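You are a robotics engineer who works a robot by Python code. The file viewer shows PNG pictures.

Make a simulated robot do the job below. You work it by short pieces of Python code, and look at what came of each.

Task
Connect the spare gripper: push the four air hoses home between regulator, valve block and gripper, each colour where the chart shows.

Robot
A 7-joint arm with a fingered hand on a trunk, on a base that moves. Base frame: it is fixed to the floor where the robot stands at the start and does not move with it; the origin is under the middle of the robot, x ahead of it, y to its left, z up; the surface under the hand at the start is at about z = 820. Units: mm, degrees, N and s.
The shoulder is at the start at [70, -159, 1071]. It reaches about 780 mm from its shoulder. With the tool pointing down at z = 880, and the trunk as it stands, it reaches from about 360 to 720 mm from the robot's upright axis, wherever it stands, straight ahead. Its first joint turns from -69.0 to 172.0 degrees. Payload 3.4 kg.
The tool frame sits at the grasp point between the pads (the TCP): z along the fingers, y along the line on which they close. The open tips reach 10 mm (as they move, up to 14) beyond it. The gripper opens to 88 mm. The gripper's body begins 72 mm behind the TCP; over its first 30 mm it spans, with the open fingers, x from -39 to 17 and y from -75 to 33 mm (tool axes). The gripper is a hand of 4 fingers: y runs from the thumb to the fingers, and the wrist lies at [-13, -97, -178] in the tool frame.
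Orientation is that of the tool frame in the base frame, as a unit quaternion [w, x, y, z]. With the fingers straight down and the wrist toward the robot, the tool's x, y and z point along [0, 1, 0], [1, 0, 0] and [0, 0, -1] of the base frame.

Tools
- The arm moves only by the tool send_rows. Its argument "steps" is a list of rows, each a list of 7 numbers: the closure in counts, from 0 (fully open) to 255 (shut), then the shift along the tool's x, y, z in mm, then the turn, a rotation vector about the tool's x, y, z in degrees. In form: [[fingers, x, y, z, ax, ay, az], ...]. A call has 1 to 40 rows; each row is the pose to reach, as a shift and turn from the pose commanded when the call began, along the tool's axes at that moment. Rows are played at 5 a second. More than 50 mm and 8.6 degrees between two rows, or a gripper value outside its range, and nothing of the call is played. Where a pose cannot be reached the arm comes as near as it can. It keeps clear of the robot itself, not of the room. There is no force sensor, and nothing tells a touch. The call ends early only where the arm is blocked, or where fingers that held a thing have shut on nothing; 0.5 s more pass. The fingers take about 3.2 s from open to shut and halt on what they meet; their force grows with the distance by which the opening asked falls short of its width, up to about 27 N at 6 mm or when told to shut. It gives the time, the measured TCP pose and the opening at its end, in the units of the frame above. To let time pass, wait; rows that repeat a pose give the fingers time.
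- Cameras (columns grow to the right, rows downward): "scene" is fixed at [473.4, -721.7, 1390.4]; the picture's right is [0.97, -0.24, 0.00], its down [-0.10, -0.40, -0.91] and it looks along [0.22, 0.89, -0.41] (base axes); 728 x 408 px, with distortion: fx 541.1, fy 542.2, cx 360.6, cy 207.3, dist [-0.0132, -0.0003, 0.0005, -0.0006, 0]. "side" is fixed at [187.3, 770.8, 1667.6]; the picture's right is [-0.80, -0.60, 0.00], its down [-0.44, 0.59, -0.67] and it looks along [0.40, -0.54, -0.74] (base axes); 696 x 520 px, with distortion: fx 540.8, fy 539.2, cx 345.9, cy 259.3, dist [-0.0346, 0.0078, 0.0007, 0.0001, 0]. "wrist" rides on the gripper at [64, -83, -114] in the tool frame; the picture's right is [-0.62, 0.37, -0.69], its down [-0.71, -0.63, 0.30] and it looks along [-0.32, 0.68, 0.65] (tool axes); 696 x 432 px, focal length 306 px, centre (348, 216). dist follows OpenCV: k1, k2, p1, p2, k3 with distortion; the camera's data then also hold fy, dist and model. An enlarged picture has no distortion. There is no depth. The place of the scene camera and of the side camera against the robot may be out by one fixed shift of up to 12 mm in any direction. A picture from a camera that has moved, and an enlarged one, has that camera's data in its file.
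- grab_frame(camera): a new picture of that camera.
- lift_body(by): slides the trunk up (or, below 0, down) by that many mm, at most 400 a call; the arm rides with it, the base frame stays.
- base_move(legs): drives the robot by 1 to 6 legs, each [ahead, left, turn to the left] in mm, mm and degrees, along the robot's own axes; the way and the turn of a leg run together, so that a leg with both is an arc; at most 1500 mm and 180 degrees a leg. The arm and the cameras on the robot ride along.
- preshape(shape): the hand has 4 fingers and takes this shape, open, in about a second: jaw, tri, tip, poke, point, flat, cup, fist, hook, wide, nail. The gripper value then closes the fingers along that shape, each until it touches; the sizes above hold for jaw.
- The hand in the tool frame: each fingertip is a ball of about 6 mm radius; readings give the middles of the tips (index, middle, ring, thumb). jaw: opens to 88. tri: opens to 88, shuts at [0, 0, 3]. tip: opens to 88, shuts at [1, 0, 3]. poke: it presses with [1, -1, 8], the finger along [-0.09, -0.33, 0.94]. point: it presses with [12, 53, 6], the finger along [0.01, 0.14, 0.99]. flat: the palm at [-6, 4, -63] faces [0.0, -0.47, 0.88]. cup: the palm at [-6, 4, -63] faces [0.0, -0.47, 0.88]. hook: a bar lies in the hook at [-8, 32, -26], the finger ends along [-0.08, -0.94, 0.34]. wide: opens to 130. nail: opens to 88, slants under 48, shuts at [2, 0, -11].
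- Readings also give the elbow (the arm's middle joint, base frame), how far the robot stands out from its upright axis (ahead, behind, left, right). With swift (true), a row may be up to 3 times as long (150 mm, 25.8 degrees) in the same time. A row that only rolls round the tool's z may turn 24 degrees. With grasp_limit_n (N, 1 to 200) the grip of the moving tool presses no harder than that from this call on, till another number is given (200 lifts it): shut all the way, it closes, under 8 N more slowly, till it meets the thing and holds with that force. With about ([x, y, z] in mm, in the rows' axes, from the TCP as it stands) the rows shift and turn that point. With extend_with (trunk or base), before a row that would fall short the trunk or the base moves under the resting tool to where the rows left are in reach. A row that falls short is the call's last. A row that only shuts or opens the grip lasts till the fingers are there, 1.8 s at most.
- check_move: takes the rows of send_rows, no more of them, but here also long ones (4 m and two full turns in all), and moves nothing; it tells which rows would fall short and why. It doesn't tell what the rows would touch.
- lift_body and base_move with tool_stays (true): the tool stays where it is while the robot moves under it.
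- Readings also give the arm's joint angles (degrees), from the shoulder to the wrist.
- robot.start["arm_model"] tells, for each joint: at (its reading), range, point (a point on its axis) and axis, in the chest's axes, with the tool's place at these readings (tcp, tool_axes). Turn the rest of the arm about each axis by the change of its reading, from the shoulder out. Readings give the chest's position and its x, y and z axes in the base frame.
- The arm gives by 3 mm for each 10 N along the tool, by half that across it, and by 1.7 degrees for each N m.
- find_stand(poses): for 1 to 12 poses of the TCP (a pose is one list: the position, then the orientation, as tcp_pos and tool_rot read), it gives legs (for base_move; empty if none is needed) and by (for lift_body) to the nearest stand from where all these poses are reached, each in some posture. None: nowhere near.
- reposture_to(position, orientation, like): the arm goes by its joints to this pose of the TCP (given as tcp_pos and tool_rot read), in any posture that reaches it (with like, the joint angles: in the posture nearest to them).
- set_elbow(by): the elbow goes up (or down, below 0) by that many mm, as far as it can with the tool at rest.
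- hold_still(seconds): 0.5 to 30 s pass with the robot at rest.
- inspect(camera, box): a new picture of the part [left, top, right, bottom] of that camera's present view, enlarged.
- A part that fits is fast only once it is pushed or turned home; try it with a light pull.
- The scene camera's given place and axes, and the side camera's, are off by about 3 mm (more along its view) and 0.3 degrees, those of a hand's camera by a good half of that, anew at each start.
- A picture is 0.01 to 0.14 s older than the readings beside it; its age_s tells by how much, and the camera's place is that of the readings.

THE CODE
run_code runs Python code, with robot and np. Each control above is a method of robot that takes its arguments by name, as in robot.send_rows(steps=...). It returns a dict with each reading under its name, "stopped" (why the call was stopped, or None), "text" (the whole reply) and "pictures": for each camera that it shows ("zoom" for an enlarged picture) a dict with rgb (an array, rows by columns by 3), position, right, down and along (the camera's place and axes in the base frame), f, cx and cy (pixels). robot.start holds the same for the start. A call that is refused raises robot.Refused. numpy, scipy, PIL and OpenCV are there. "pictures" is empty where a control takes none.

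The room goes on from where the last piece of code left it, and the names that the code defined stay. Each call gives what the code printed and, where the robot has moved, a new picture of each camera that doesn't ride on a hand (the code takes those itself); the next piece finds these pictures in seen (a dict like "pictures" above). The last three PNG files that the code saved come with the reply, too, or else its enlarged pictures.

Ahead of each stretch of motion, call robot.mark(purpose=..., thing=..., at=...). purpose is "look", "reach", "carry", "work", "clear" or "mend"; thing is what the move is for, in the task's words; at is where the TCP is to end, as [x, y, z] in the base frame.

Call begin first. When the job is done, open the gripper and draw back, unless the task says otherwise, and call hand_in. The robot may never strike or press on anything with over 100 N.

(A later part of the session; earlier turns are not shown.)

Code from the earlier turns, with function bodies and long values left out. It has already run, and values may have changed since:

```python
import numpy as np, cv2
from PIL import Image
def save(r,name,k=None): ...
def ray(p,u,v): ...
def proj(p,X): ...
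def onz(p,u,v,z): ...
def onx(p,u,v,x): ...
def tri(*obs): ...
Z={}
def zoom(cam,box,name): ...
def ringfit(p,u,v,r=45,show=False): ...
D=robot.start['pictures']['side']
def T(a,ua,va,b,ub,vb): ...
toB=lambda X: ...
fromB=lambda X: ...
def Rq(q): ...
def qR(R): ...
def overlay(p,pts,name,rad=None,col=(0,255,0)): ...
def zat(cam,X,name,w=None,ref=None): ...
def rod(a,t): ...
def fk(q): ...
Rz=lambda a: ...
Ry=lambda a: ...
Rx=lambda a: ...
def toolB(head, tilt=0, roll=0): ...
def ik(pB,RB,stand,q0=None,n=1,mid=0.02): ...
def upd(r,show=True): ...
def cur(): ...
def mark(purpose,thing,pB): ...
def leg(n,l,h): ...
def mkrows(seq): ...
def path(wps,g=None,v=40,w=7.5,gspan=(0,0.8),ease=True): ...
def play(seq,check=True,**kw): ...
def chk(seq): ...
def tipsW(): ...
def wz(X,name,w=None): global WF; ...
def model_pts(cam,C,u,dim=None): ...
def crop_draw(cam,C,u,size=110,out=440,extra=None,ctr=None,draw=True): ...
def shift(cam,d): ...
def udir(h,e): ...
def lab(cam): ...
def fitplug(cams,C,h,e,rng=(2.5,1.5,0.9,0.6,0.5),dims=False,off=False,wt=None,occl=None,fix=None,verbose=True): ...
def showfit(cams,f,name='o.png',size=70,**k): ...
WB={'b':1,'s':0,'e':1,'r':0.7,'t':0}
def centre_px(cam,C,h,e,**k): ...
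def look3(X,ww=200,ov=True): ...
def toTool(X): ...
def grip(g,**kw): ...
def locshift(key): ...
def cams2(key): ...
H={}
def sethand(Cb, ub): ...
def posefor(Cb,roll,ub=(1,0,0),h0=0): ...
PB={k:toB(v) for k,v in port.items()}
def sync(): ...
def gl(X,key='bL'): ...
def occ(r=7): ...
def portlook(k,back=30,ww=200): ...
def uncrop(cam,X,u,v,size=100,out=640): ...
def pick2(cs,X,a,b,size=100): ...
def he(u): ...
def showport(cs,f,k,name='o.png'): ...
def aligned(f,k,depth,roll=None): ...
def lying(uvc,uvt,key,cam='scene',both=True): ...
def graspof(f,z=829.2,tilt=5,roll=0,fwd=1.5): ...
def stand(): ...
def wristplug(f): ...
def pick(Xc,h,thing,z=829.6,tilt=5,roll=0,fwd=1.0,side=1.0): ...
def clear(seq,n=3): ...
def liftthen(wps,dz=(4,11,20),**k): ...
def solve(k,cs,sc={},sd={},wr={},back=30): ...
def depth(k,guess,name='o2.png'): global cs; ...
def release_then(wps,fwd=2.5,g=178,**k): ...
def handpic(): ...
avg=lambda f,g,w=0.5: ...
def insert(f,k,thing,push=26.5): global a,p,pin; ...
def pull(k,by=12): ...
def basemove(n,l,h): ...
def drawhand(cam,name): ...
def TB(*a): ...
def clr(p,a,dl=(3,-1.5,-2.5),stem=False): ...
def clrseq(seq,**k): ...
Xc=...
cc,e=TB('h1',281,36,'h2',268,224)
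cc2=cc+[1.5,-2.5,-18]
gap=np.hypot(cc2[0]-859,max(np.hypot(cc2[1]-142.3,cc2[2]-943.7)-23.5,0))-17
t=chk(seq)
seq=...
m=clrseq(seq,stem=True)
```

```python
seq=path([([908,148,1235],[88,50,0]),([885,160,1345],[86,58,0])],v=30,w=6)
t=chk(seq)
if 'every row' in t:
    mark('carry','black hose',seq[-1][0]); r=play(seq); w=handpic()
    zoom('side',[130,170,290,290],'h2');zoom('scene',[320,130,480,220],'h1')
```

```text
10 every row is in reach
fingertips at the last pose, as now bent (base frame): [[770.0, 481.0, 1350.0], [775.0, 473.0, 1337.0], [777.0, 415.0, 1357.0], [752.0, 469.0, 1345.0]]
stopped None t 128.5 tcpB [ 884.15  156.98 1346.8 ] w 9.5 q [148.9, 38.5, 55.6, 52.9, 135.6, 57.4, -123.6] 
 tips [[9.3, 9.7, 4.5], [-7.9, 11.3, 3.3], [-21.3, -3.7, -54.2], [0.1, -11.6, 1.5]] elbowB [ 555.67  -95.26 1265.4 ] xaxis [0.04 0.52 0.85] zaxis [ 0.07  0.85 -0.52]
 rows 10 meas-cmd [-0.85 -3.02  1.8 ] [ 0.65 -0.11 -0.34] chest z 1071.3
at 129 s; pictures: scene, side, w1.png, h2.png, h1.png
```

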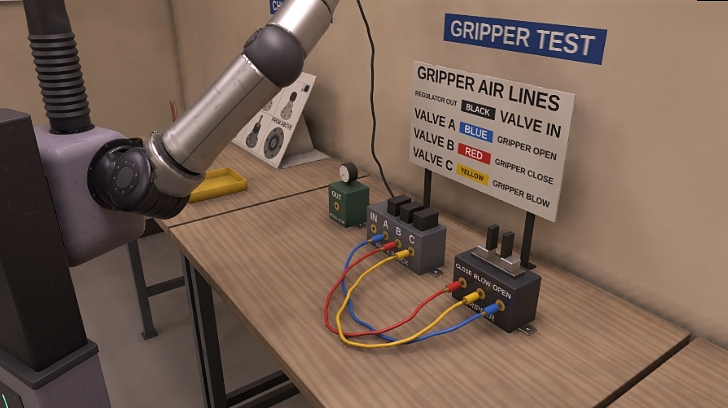

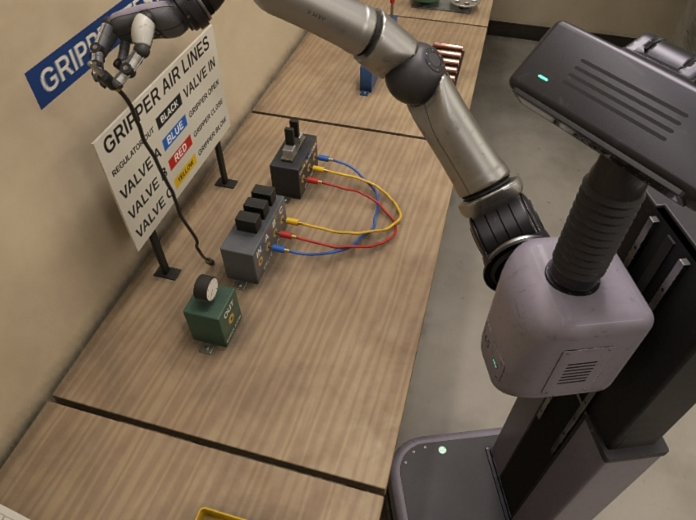

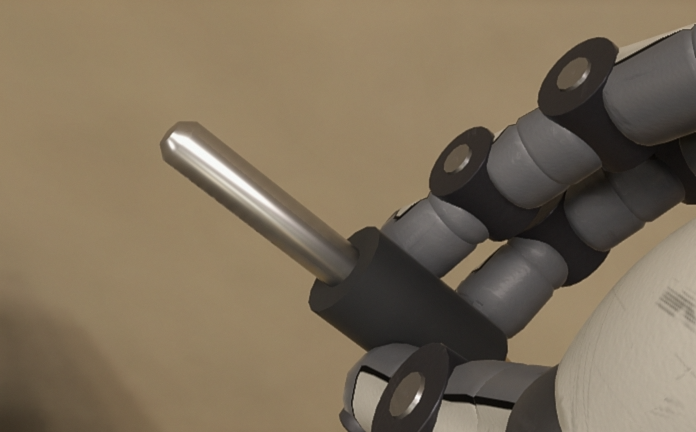

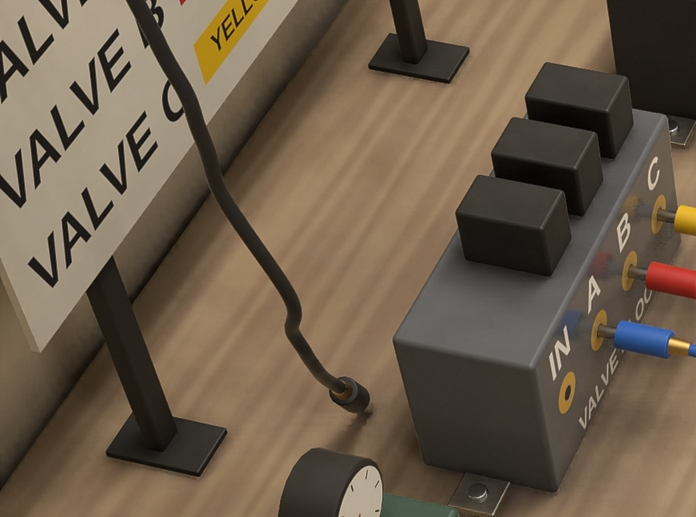

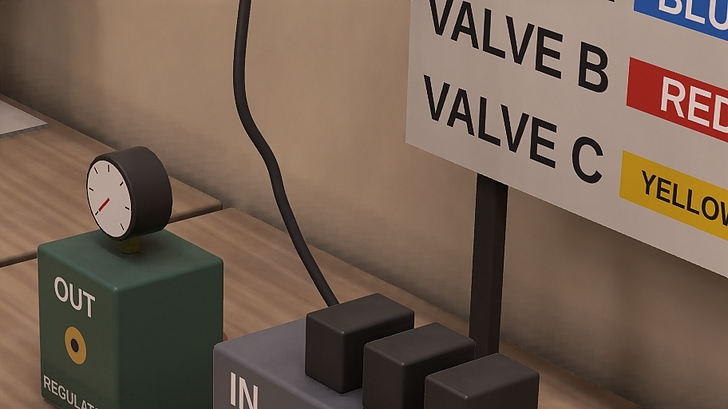

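```python
def onn(p,u,v,n):
    o,d=ray(p,u,v);o=toB(o);d=toB(d);return o+d*(n-o[0])/d[0]
print(toB(onz(Z['h2'],371,407,825)),[onn(Z['h1'],u,v,905).round(0) for u,v in [(244,0),(239,95),(266,155),(290,230),(333,300)]])
seq=path([([862,150,1398],[86,60,0])],v=20,w=6)
t=chk(seq)
if 'every row' in t:
    mark('carry','black hose',seq[-1][0]); r=play(seq)
    zoom('side',[130,190,290,310],'h2');zoom('scene',[300,130,460,220],'h1')
```

```text
[919.18  -4.51 825.  ] [array([ 905.,  124., 1041.]), array([905., 128., 990.]), array([905., 104., 964.]), array([905.,  83., 929.]), array([905.,  47., 902.])]
5 every row is in reach
fingertips at the last pose, as now bent (base frame): [[752.0, 463.0, 1403.0], [757.0, 455.0, 1390.0], [759.0, 396.0, 1407.0], [734.0, 451.0, 1397.0]]
stopped None t 130.3 tcpB [ 860.63  146.71 1397.8 ] w 9.5 q [150.9, 34.4, 58.5, 43.2, 137.0, 65.0, -124.2] 
 tips [[9.3, 9.7, 4.5], [-7.9, 11.3, 3.3], [-21.3, -3.7, -54.2], [0.1, -11.6, 1.5]] elbowB [ 545.32  -79.02 1278.  ] xaxis [0.03 0.49 0.87] zaxis [ 0.06  0.87 -0.5 ]
 rows 5 meas-cmd [-1.37 -3.29 -0.2 ] [ 0.29 -0.17 -0.14] chest z 1071.3
at 131 s; pictures: scene, side, h2.png, h1.png
```

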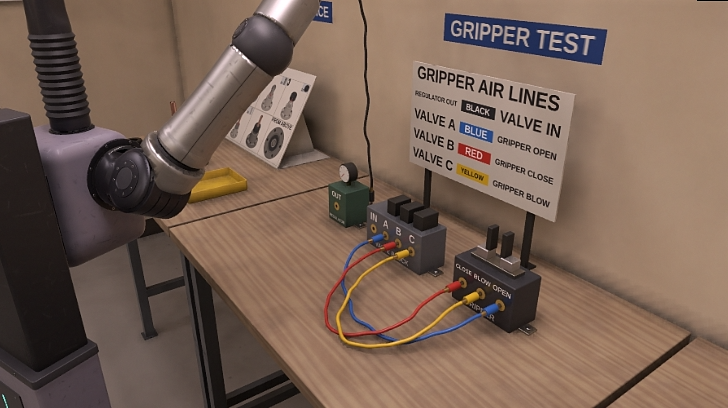

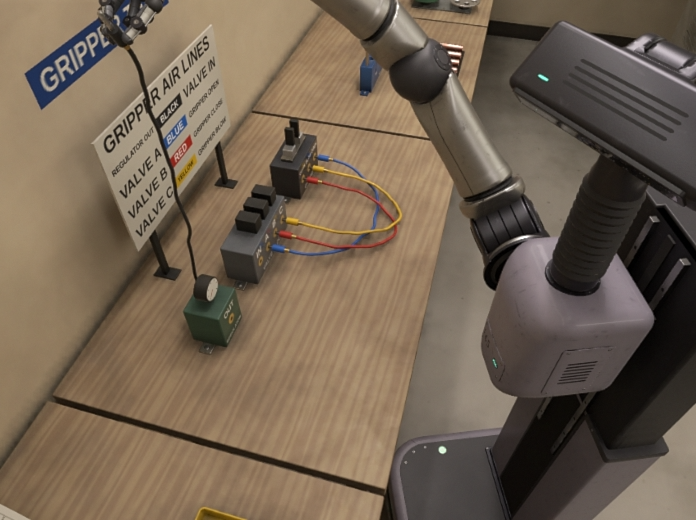

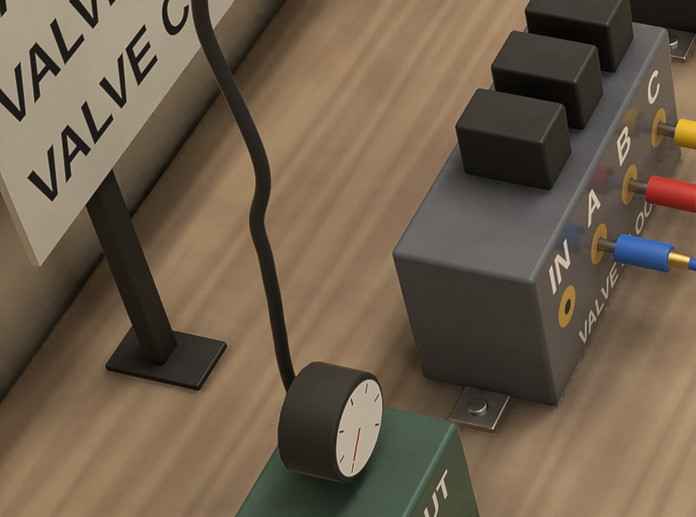

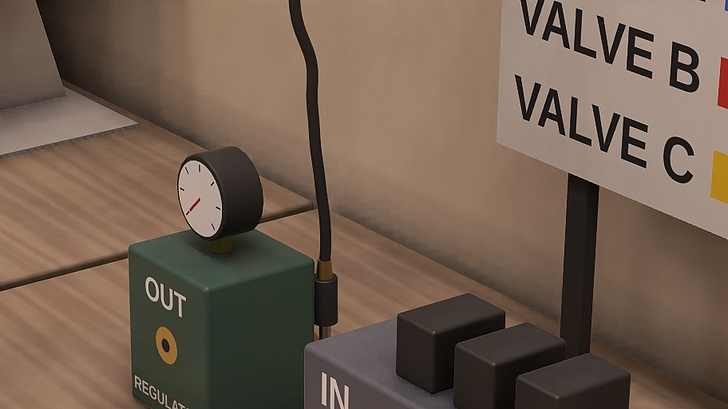

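```python
wps=[([850,124,1397],[86,60,0]),([790,120,1395],[84,60,0]),([735,125,1393],[72,60,0]),([690,195,1388],[52,58,3]),([678,245,1376],[36,56,8]),([684,200,1354],[22,54,12]),([694,115,1315],[6,50,16])]
seq=path(wps,v=22,w=6)
t=chk(seq)
if 'every row' in t:
    mark('carry','black hose',seq[-1][0]); r=play(seq); w=handpic()
```

```text
23 every row is in reach
fingertips at the last pose, as now bent (base frame): [[614.0, 355.0, 1315.0], [604.0, 351.0, 1304.0], [554.0, 332.0, 1334.0], [598.0, 371.0, 1317.0]]
stopped None t 135.8 tcpB [ 693.77  113.82 1315.1 ] w 8.3 q [169.6, 31.3, 62.6, 91.9, 102.1, 115.1, -16.3] 
 tips [[7.1, 9.2, 4.1], [-7.9, 11.3, 3.3], [-21.3, -3.7, -54.2], [0.0, -12.6, 2.7]] elbowB [ 471.05  -95.26 1314.8 ] xaxis [ 0.66 -0.15  0.74] zaxis [ 0.75  0.26 -0.61]
 rows 23 meas-cmd [-0.23 -1.18  0.1 ] [ 0.45 -0.34  0.23] chest z 1070.7
at 136 s; pictures: scene, side, w1.png
```

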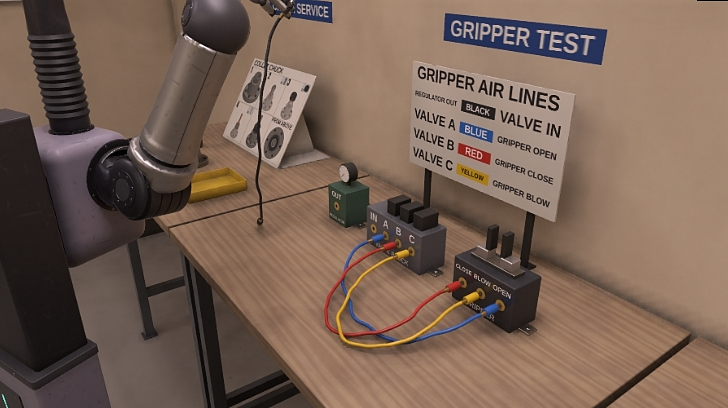

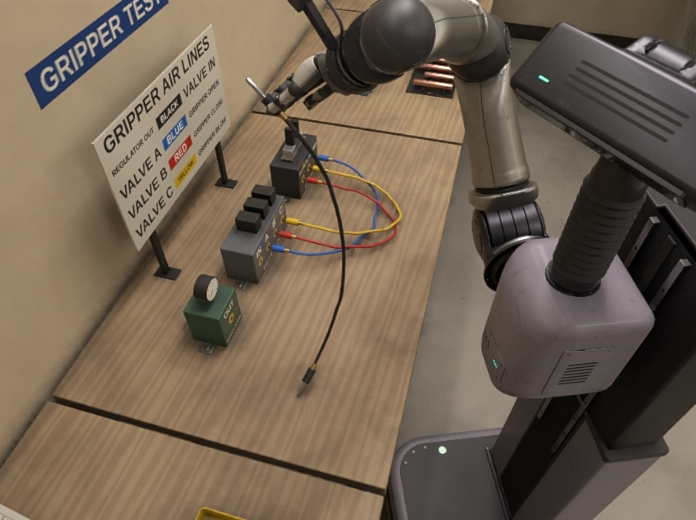

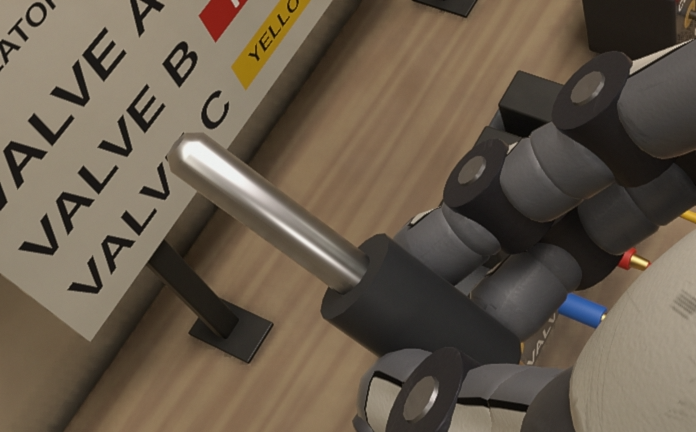

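```python
print(toB(onz(D,300,395,825)))
DL=np.array([4.,-1,-2]);H.update(c=np.array([1.5,-3,4.6]),u=np.array([0.99,-0.14,0.04]))
p,a=posefor(PB['IN']+DL-[42.8+12,0,0],6);print(p,a)
seq=path([([708,50,1230],[-2,36,20]),([728,2,1100],[-9,22,18]),([740,-7,960],[-9,9,11])],v=30,w=6)
t=chk(seq)
if 'every row' in t:
    mark('carry','black hose',p); r=play(seq); w=handpic()
```

```text
[651.75 234.76 825.  ]
[758.37  -8.31 869.26] [-8.09  1.46  6.  ]
15 would fall short: row 1, 2, 3, 4, 5 (row 1: joint 1, 6 at its end (1 is at the shoulder); short by 12.0 mm and 2.0 degrees; another posture of the arm reaches the last pose; with extend_with the robot looks for a place from which the rows are in reach)
fingertips at the last pose, as now bent (base frame): [[700.0, 259.0, 954.0], [685.0, 254.0, 953.0], [663.0, 253.0, 1010.0], [688.0, 278.0, 958.0]]
at 136 s; pictures: scene, side
```

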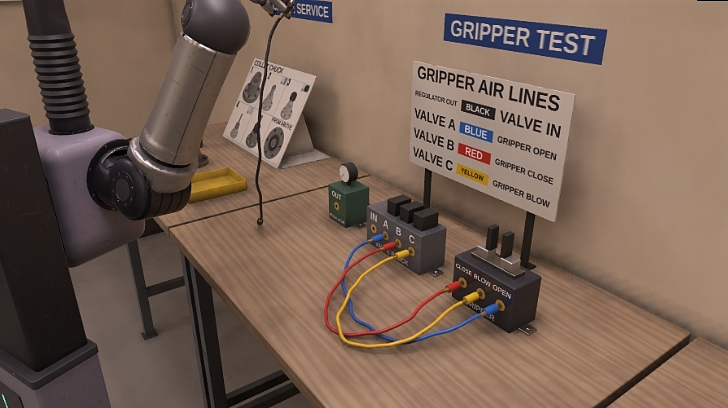

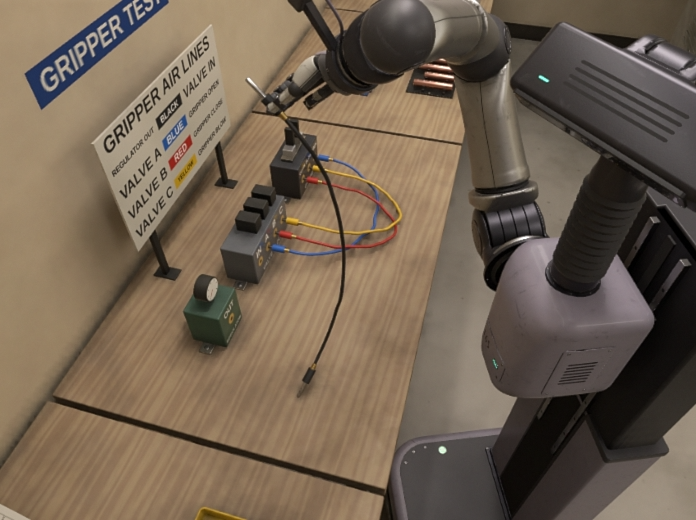

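```python
for wps in ([([722,65,1235],[8,44,16]),([738,8,1105],[2,30,14]),([742,-7,960],[-7,11,10])],
            [([730,75,1235],[12,48,16]),([745,10,1105],[6,34,14]),([742,-7,960],[-6,12,10])]):
    seq=path(wps,v=30,w=6);t=chk(seq)
    if 'every row' in t:
        mark('carry','black hose',p); r=play(seq); w=handpic(); break
```

```text
15 every row is in reach
fingertips at the last pose, as now bent (base frame): [[702.0, 260.0, 955.0], [688.0, 255.0, 953.0], [663.0, 253.0, 1009.0], [690.0, 278.0, 958.0]]
stopped None t 139.2 tcpB [741.61  -5.94 960.9 ] w 6.4 q [146.9, 61.7, 38.2, 117.8, 94.2, 103.6, -14.6] 
 tips [[6.8, 9.3, 4.0], [-7.3, 10.3, 4.5], [-21.3, -3.7, -54.2], [0.0, -12.6, 2.7]] elbowB [ 554.13 -183.79 1184.4 ] xaxis [ 0.97 -0.15  0.19] zaxis [ 0.21  0.15 -0.97]
 rows 15 meas-cmd [-0.39  1.06  0.9 ] [ 0.2  -0.09 -0.02] chest z 1073.0
at 140 s; pictures: scene, side, w1.png
```

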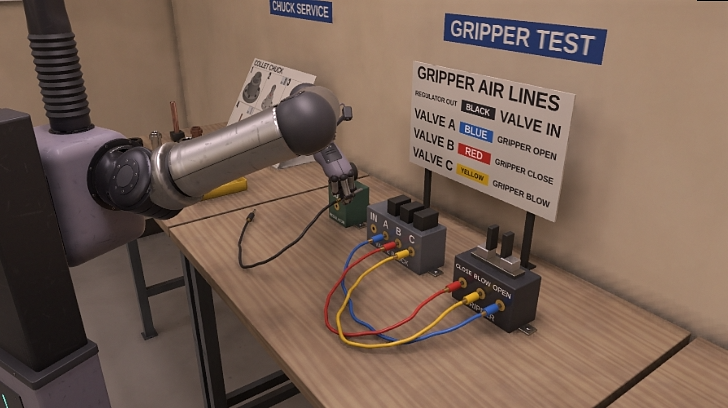

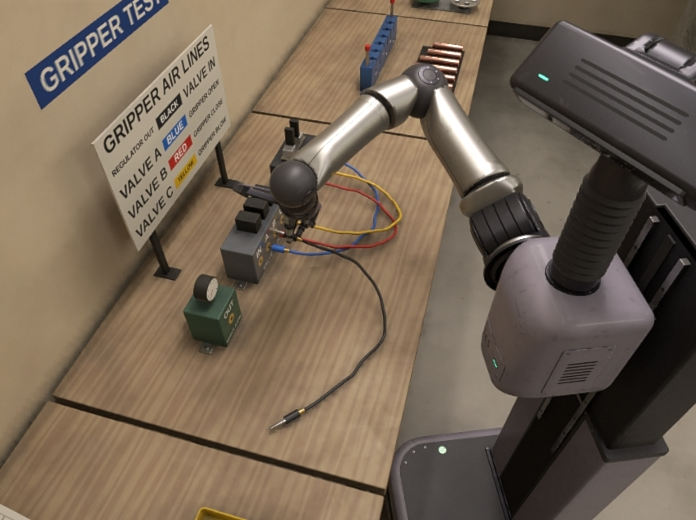

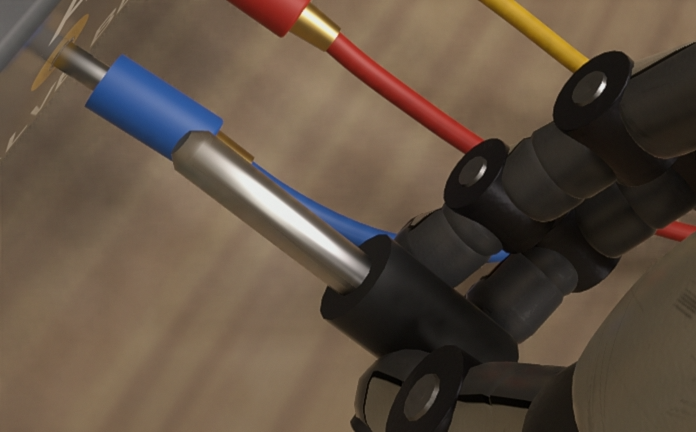

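```python
seq=path([(p+[-5,1,22],a+[0,2,1]),(p,a)],v=26,w=6)
r=play(seq); cs=portlook('IN')
```

```text
stopped None t 141.3 tcpB [757.82  -7.61 869.  ] w 6.4 q [130.5, 54.3, 35.4, 107.1, 95.0, 93.8, -18.9] 
 tips [[6.8, 9.3, 4.0], [-7.3, 10.3, 4.5], [-21.3, -3.7, -54.2], [0.6, -11.9, 2.8]] elbowB [ 589.47 -147.43 1171.8 ] xaxis [ 0.99 -0.15  0.03] zaxis [ 0.05  0.11 -0.99]
 rows 6 meas-cmd [-0.55  0.7  -0.26] [ 0.43 -0.39 -0.3 ] chest z 1073.0
at 142 s; pictures: scene, side, h2.png, w1.png, o.png
```

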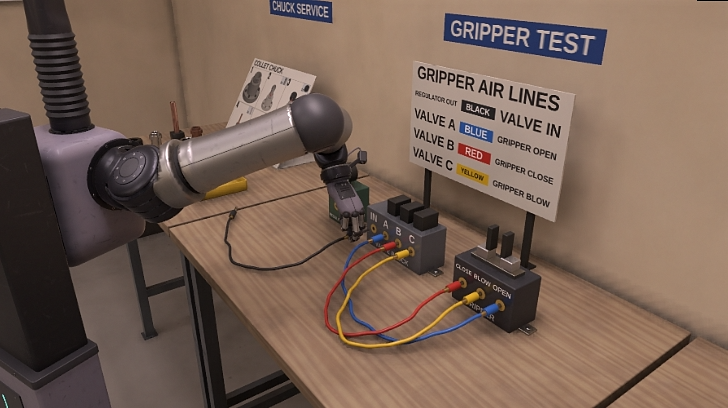

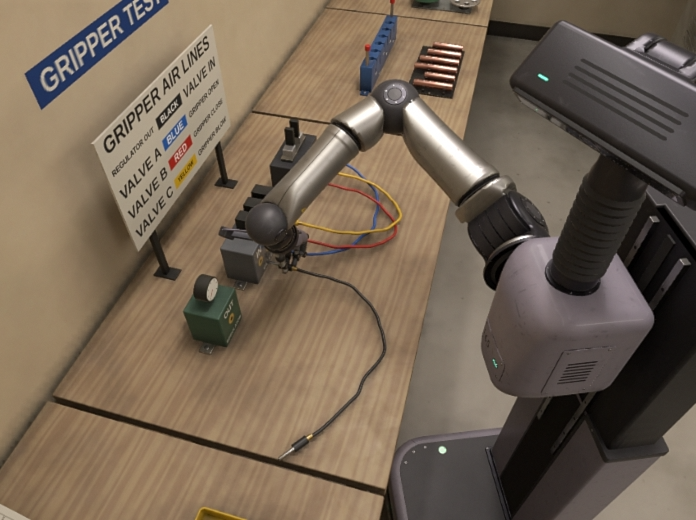

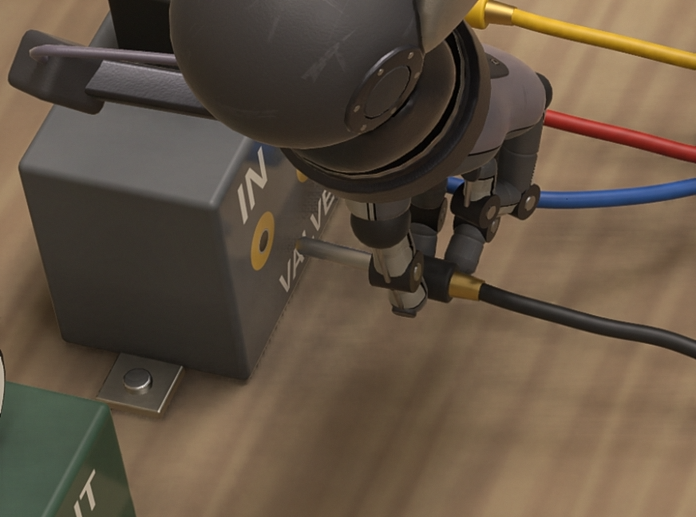

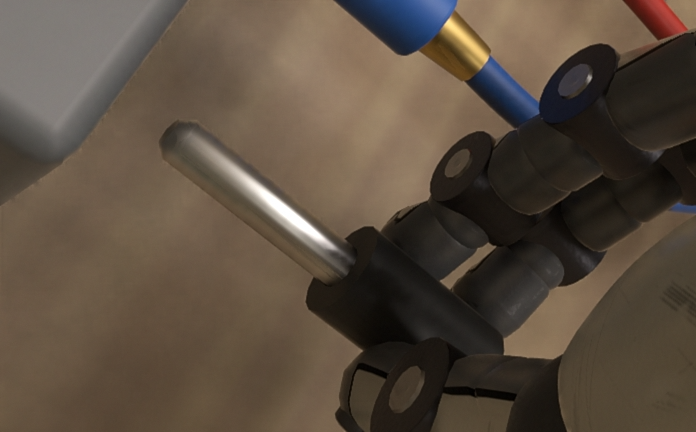

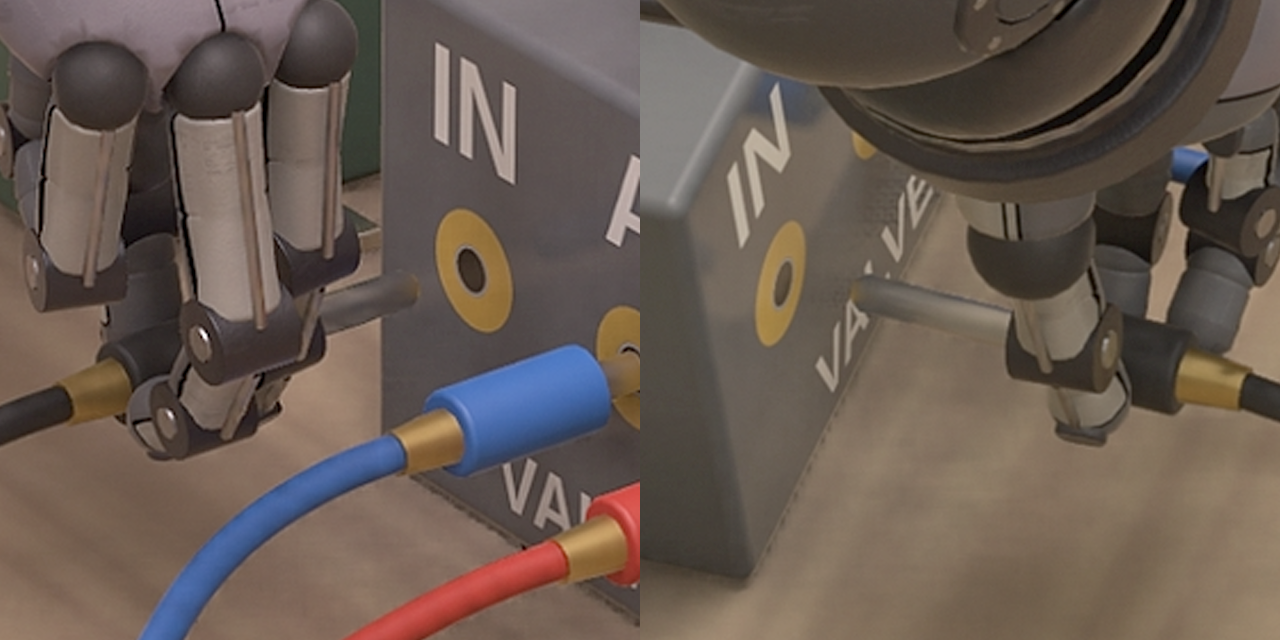

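```python
f=solve('IN',cs,{'fer':(64,401),'tip':(402,291)},{'tip':(871,297),'fer':(1246,391)},{'tip':(183,144),'face':(341,269)})
g=fitplug(cs,*f,wt=WB,occl=occ(8),rng=(.8,.5,.4)); print(toB(g[0]+42.8*udir(g[1],g[2]))-PB['IN'])
```

```text
cost 5.93 wrist shift [-2.31 -2.02 -3.08] sd h,e [0.27 0.29]
tip-port [-11.75  -0.68   0.76] ctr-port [-54.52   0.81  -0.24] h,e -1.9938811782426311 1.337436142659244
fit C [756.69  -3.33 866.9 ] h,e [0.39 1.81] dims  off  med 0.0
[-11.79   1.08   1.21]
at 142 s; pictures: o.png, o2.png
```

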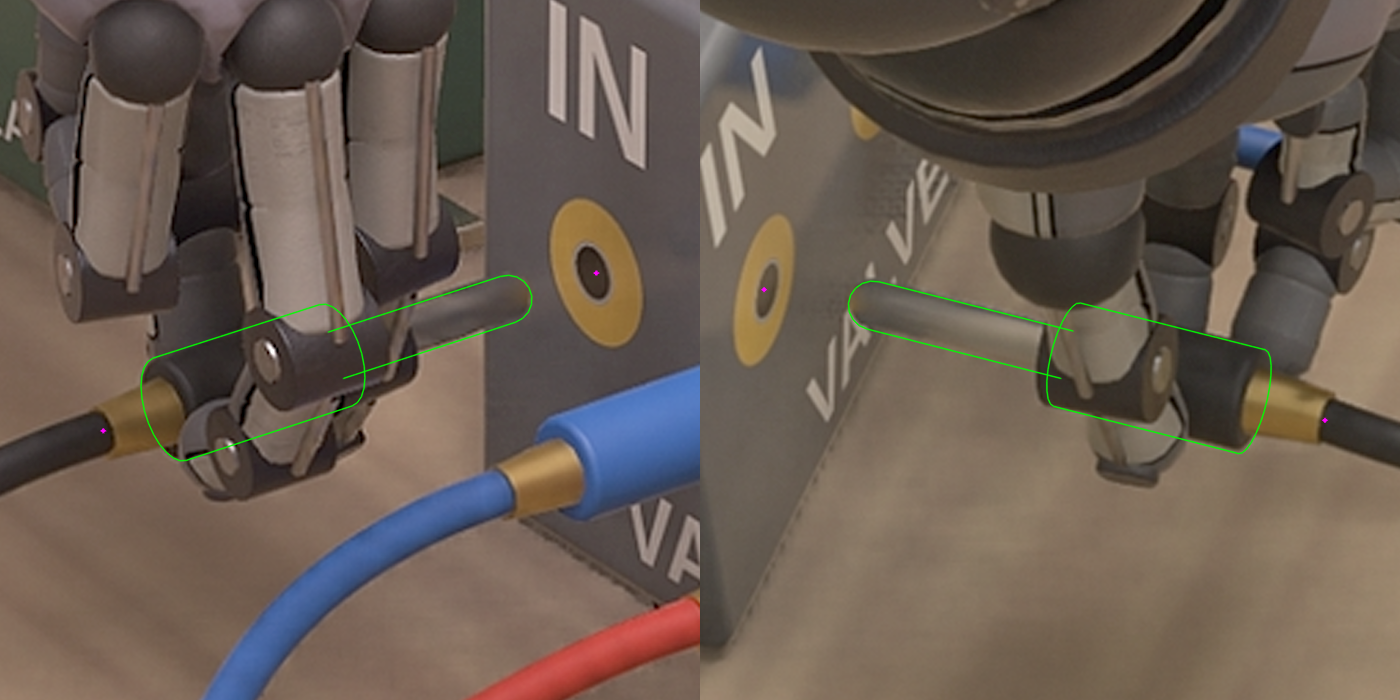

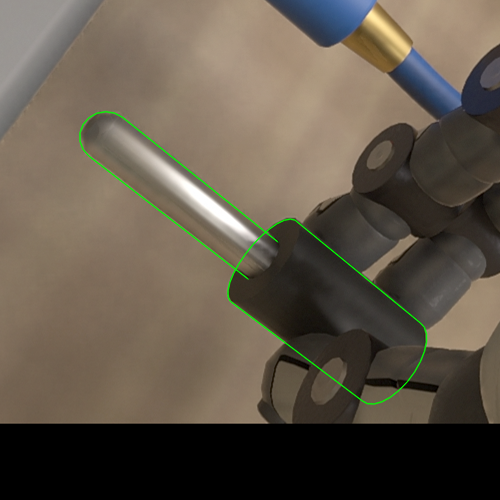

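```python
ok=insert(f,'IN','black hose',27.5)
```

```text
in hand {'c': array([ 1.66, -3.81,  4.93]), 'u': array([ 0.99, -0.11,  0.01])}
stopped None t 143.2 tcpB [777.27  -9.28 869.2 ] w 8.0 q [128.5, 52.3, 36.1, 101.5, 95.6, 93.1, -24.8] 
 tips [[6.6, 8.4, 4.0], [-5.9, 10.1, 3.6], [-21.3, -3.7, -54.2], [-0.2, -12.1, 2.7]] elbowB [ 597.24 -137.81 1169.4 ] xaxis [ 0.99 -0.11  0.01] zaxis [ 0.02  0.11 -0.99]
 rows 6 meas-cmd [-0.06 -0.06 -0.34] [ 0.53 -0.24 -0.14] chest z 1073.0
tip-port [ 6.95 -0.    0.74] ctr-port [-35.85  -0.     0.74] h,e 0.0 0.0
stopped None t 145.0 tcpB [794.43  -8.85 868.8 ] w 9.3 q [126.2, 50.1, 36.7, 96.1, 96.5, 92.4, -28.0] 
 tips [[6.6, 8.4, 4.0], [-7.4, 11.0, 3.3], [-21.3, -3.7, -54.2], [-2.7, -12.4, 2.4]] elbowB [ 605.74 -130.2  1168.2 ] xaxis [ 0.99 -0.11 -0.  ] zaxis [ 0.01  0.11 -0.99]
 rows 6 meas-cmd [-3.4   0.06 -0.37] [ 0.39  0.16 -0.35] chest z 1073.3
tip-port [19.34 -0.46  0.29] ctr-port [-23.46  -0.46   0.29] h,e 0.0 0.0
at 145 s; pictures: scene, side, w1.png, o.png, o2.png
```

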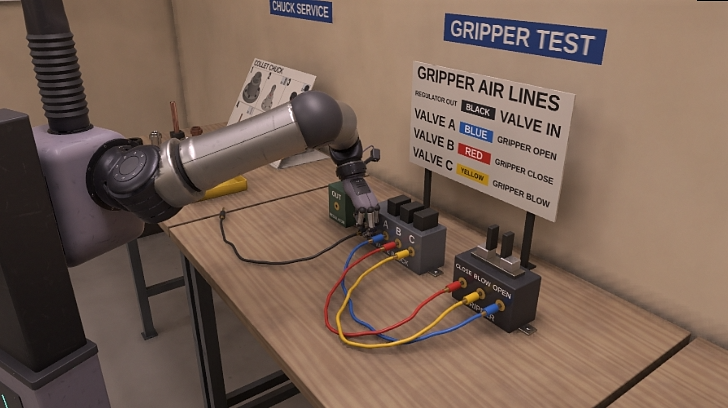

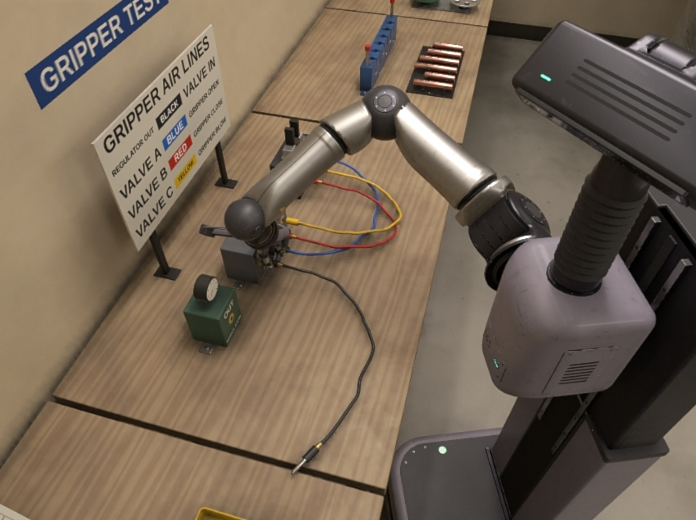

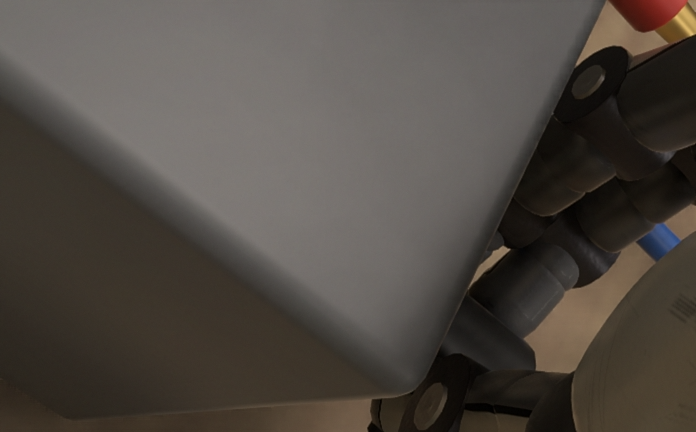

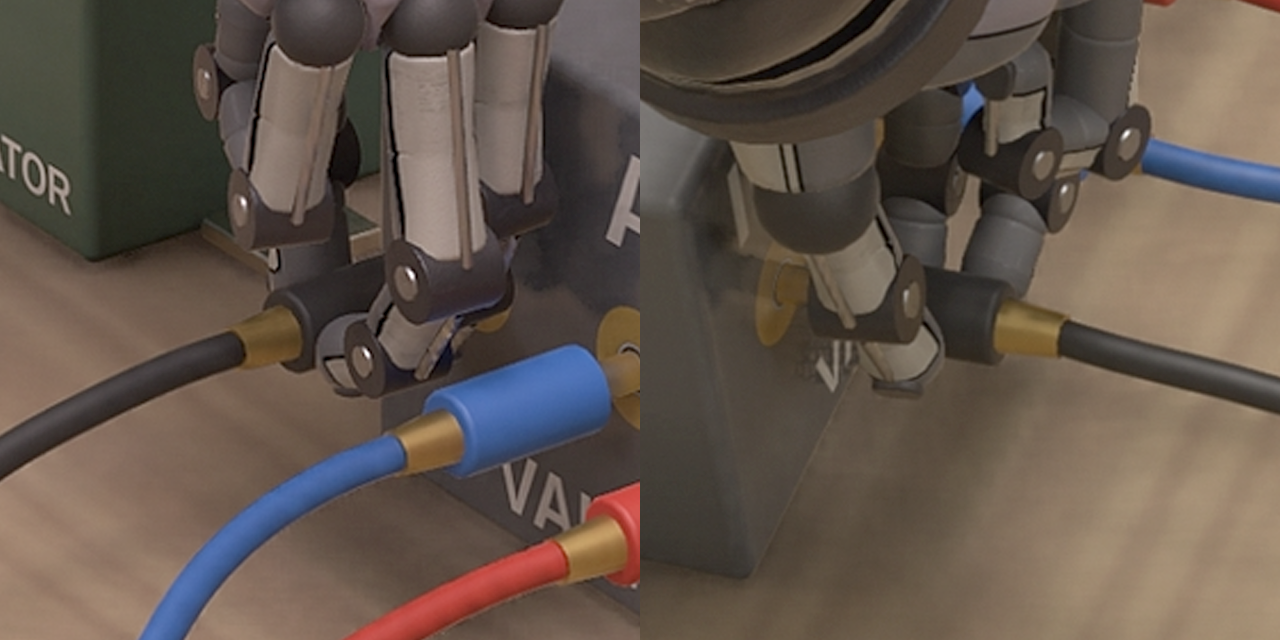

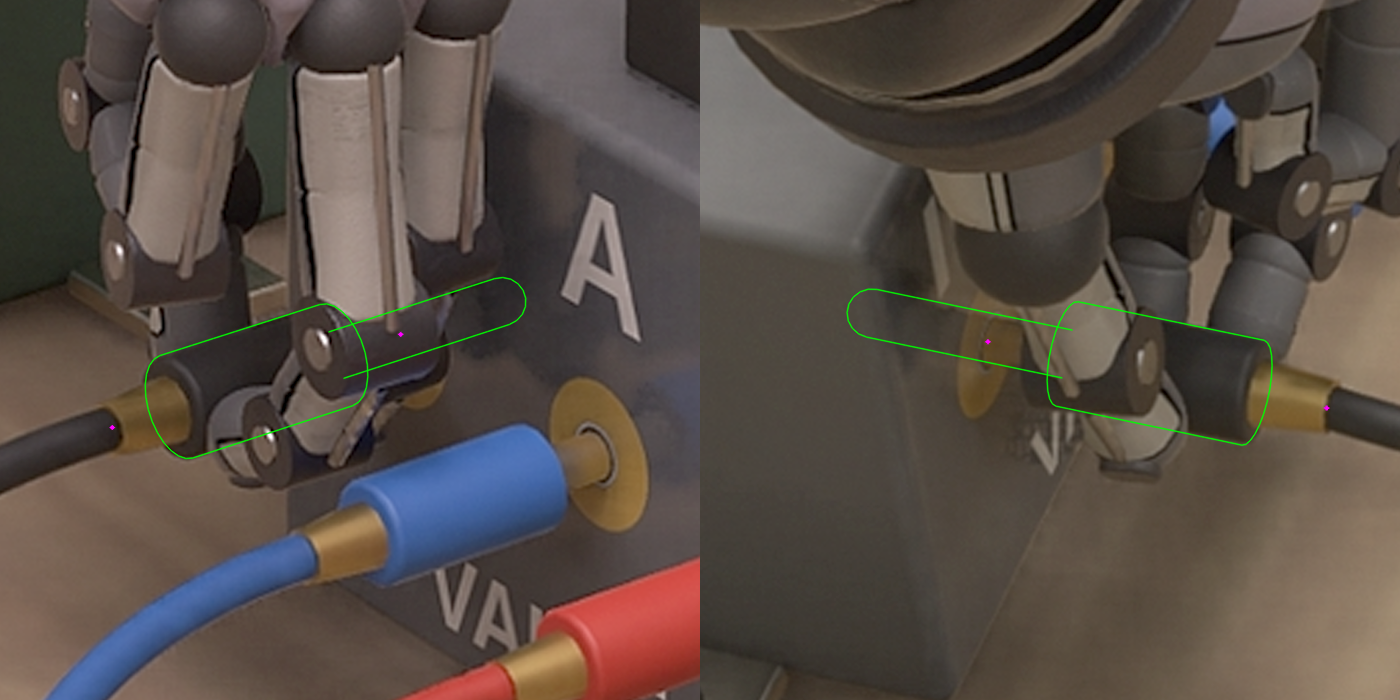

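```python
g=pull('IN',12.5)
f=lying((310,455),(294,474),'rL',cam='side',both=False)
Image.open('o3.png').save('o4.png')
```

```text
stopped None t 146.4 tcpB [788.27  -6.74 868.9 ] w 9.9 q [127.5, 51.2, 36.3, 99.0, 95.8, 92.5, -26.3] 
 tips [[6.6, 8.4, 4.0], [-7.4, 11.0, 3.3], [-21.3, -3.7, -54.2], [2.3, -11.8, 2.6]] elbowB [ 602.57 -133.58 1168.8 ] xaxis [ 0.99 -0.11  0.01] zaxis [ 0.02  0.11 -0.99]
 rows 5 meas-cmd [ 2.94  2.17 -0.27] [ 0.5  -0.35 -0.26] chest z 1071.7
tip-port [19.04  0.26  0.31] ctr-port [-23.76   0.26   0.31] h,e 0.0 0.0
fit C [600.19 331.01 829.55] h,e [62.95  0.  ] dims  off  med 0.016
at 146 s; pictures: scene, side, h2.png, o.png, o4.png
```

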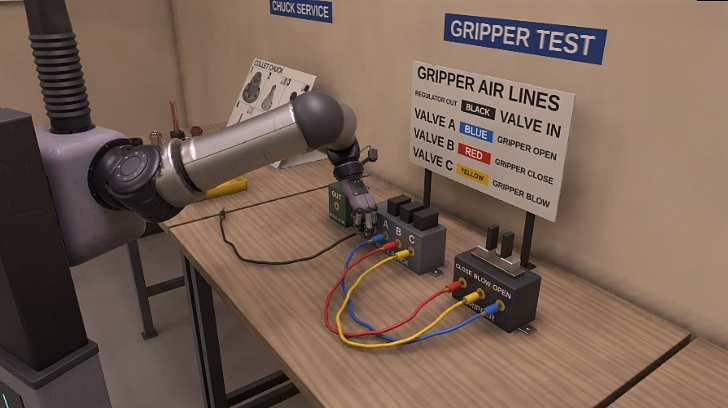

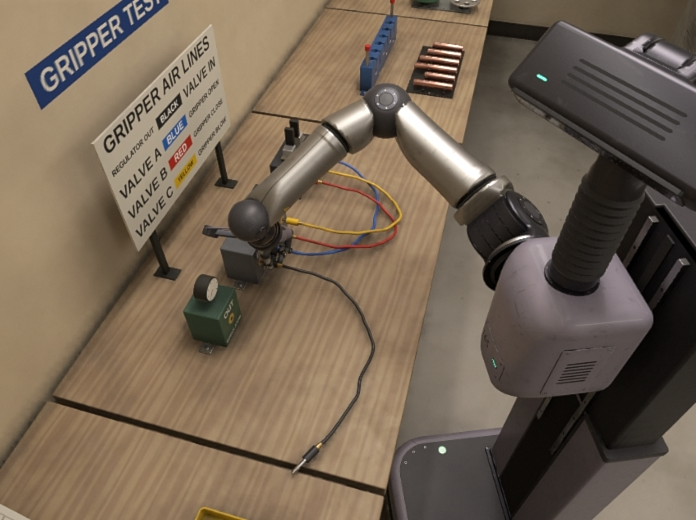

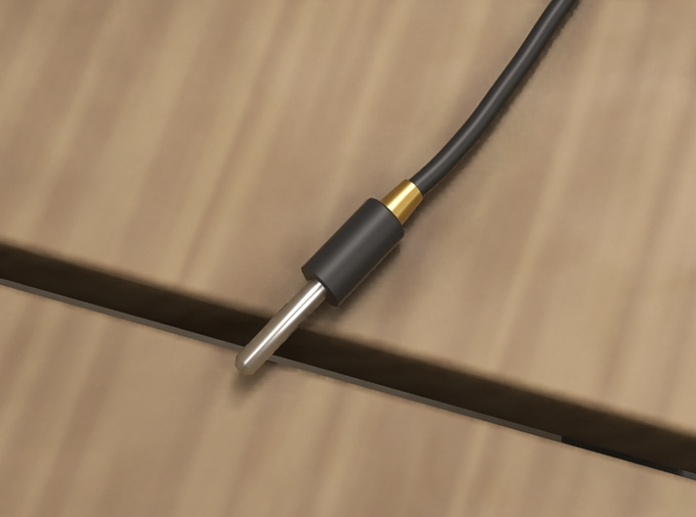

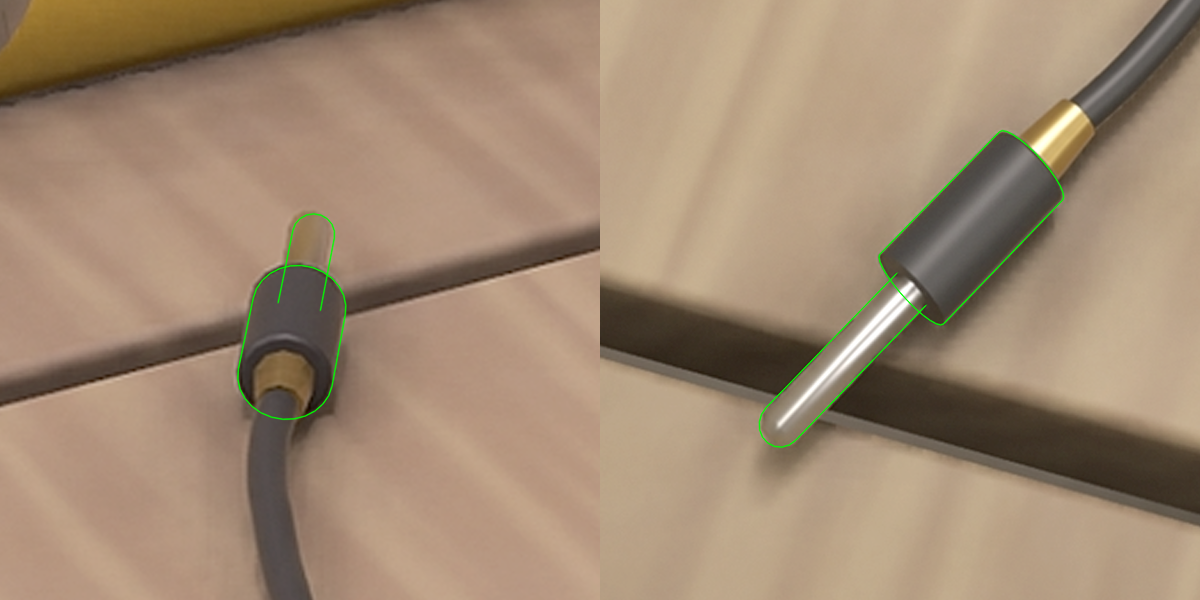

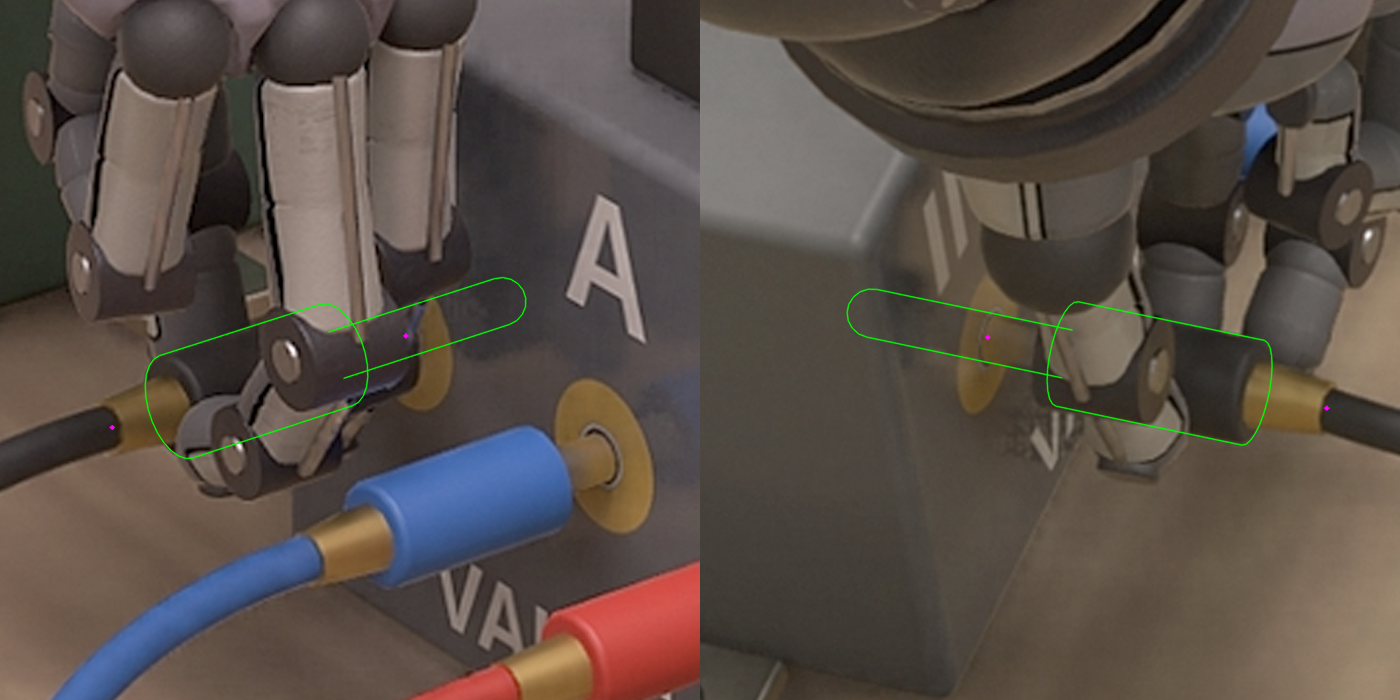

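```python
DL=np.array([2.5,-2.5,-2])
pg,ag=graspof(f)
seq=release_then([([745,30,912],[2,2,5]),([670,180,915],[32,4,2]),(pg+[6,-14,48],ag-[5,0,0]),(pg+[0,0,16],ag)],fwd=3.5,g=190,v=42,w=8)
seq=[(p_+[0,2.5*(i<6),0],a_,g_) for i,(p_,a_,g_) in enumerate(seq)]
m=clrseq(seq);t=chk(seq+[(pg,ag,178)])
if 'every row' in t and m>5:
    mark('reach','black hose',pg); r=play(seq); Xc=wristplug(f)
```

```text
[((11.7, 'valve', 'dip'), 0), ((11.7, 'valve', 'dip'), 1), ((11.7, 'valve', 'dip'), 2), ((13.3, 'valve', 'dip'), 3)]
17 every row is in reach
fingertips at the last pose, as now bent (base frame): [[450.0, 533.0, 826.0], [450.0, 518.0, 826.0], [433.0, 501.0, 882.0], [428.0, 530.0, 828.0]]
stopped None t 150.9 tcpB [602.36 327.14 845.4 ] w 25.0 q [118.4, -2.2, 58.7, 110.0, 87.3, 83.4, -22.9] 
 tips [[7.7, 19.2, 4.8], [-6.9, 18.8, 3.3], [-20.7, -6.1, -47.6], [0.1, -19.3, 2.5]] elbowB [ 594.87  126.13 1191.3 ] xaxis [0.46 0.88 0.09] zaxis [ 0.04  0.08 -1.  ]
 rows 16 meas-cmd [ 0.35 -0.04  0.2 ] [ 0.19 -0.25 -0.28] chest z 1070.5
fit C [602.05 333.15 830.69] h,e [62.62  0.  ] dims  off  med 0.0
wrist says (cmd frame) [602.9 331.3 827.3] minus fixed [ 2.71  0.29 -2.25] h 62.621177159037735
at 151 s; pictures: scene, side, w1.png, o.png
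```

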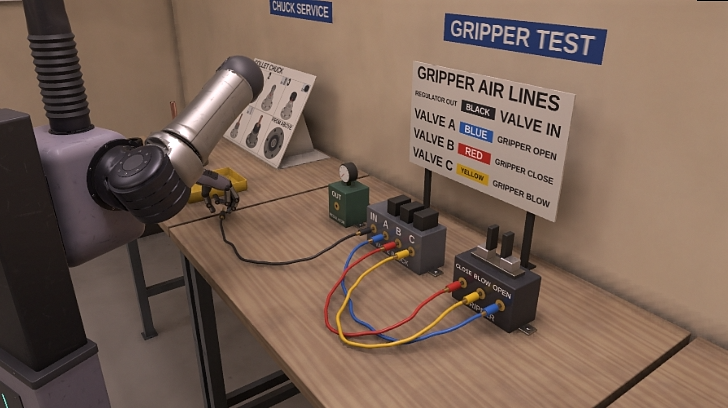

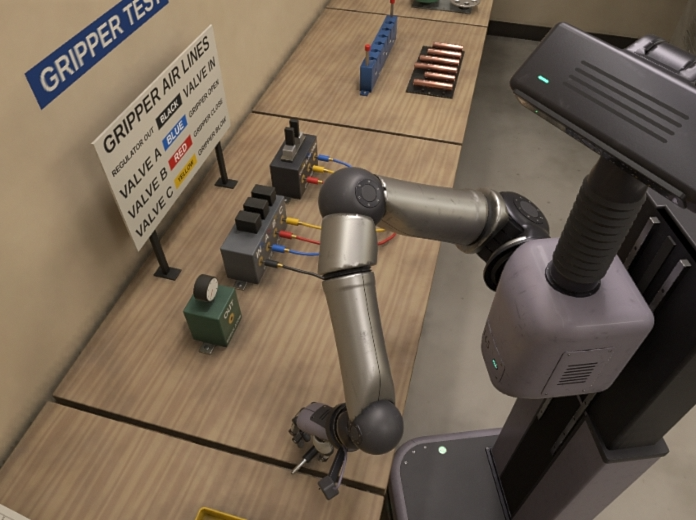

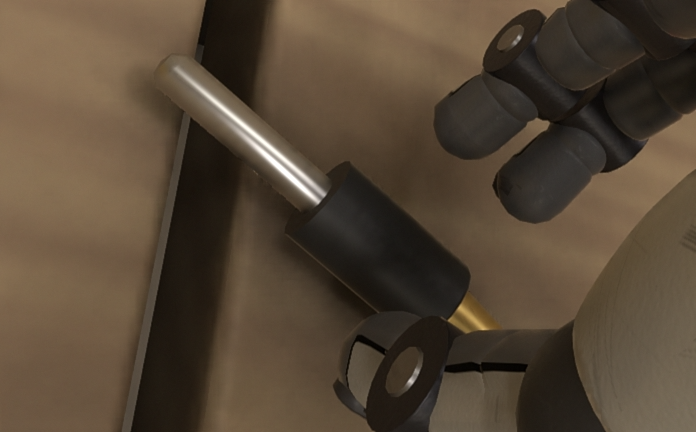

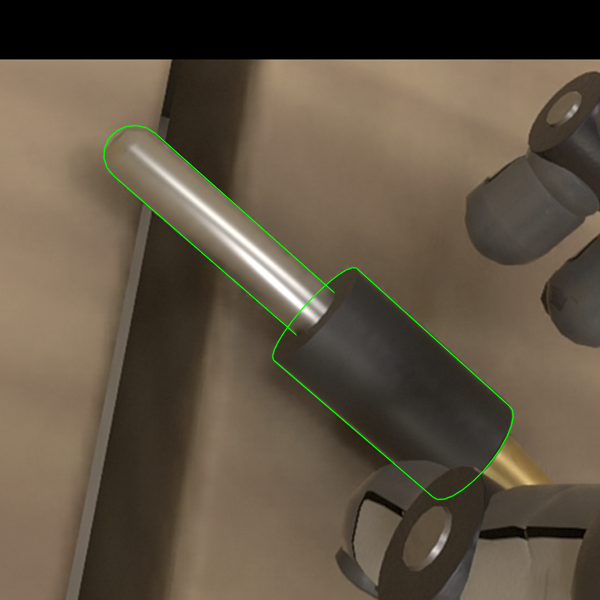

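```python
r=pick(Xc,63,'black hose',829.0,fwd=1.5,side=1.2)
w=handpic()
for ro in (10,14,18): print(ro,clr([800,139,869],(-6,2,ro))[:2])
```

```text
stopped None t 153.8 tcpB [604.35 330.54 830.  ] w 7.4 q [116.5, -3.5, 57.1, 108.6, 85.8, 82.3, -22.2] 
 tips [[7.9, 8.4, 3.8], [-8.2, 10.5, 2.3], [-21.2, -6.6, -52.2], [-1.1, -12.5, 2.5]] elbowB [ 592.55  134.68 1183.4 ] xaxis [0.46 0.88 0.09] zaxis [ 0.04  0.08 -1.  ]
 rows 5 meas-cmd [1.07 1.13 1.  ] [ 0.19 -0.25 -0.33] chest z 1070.5
10 [(0.9, 'reg', 'dip'), (18.8, 'gauge', 'thumb')]
14 [(0.9, 'reg', 'dip'), (19.3, 'gauge', 'thumb')]
18 [(0.9, 'reg', 'dip'), (19.9, 'gauge', 'thumb')]
at 154 s; pictures: scene, side, w1.png
```

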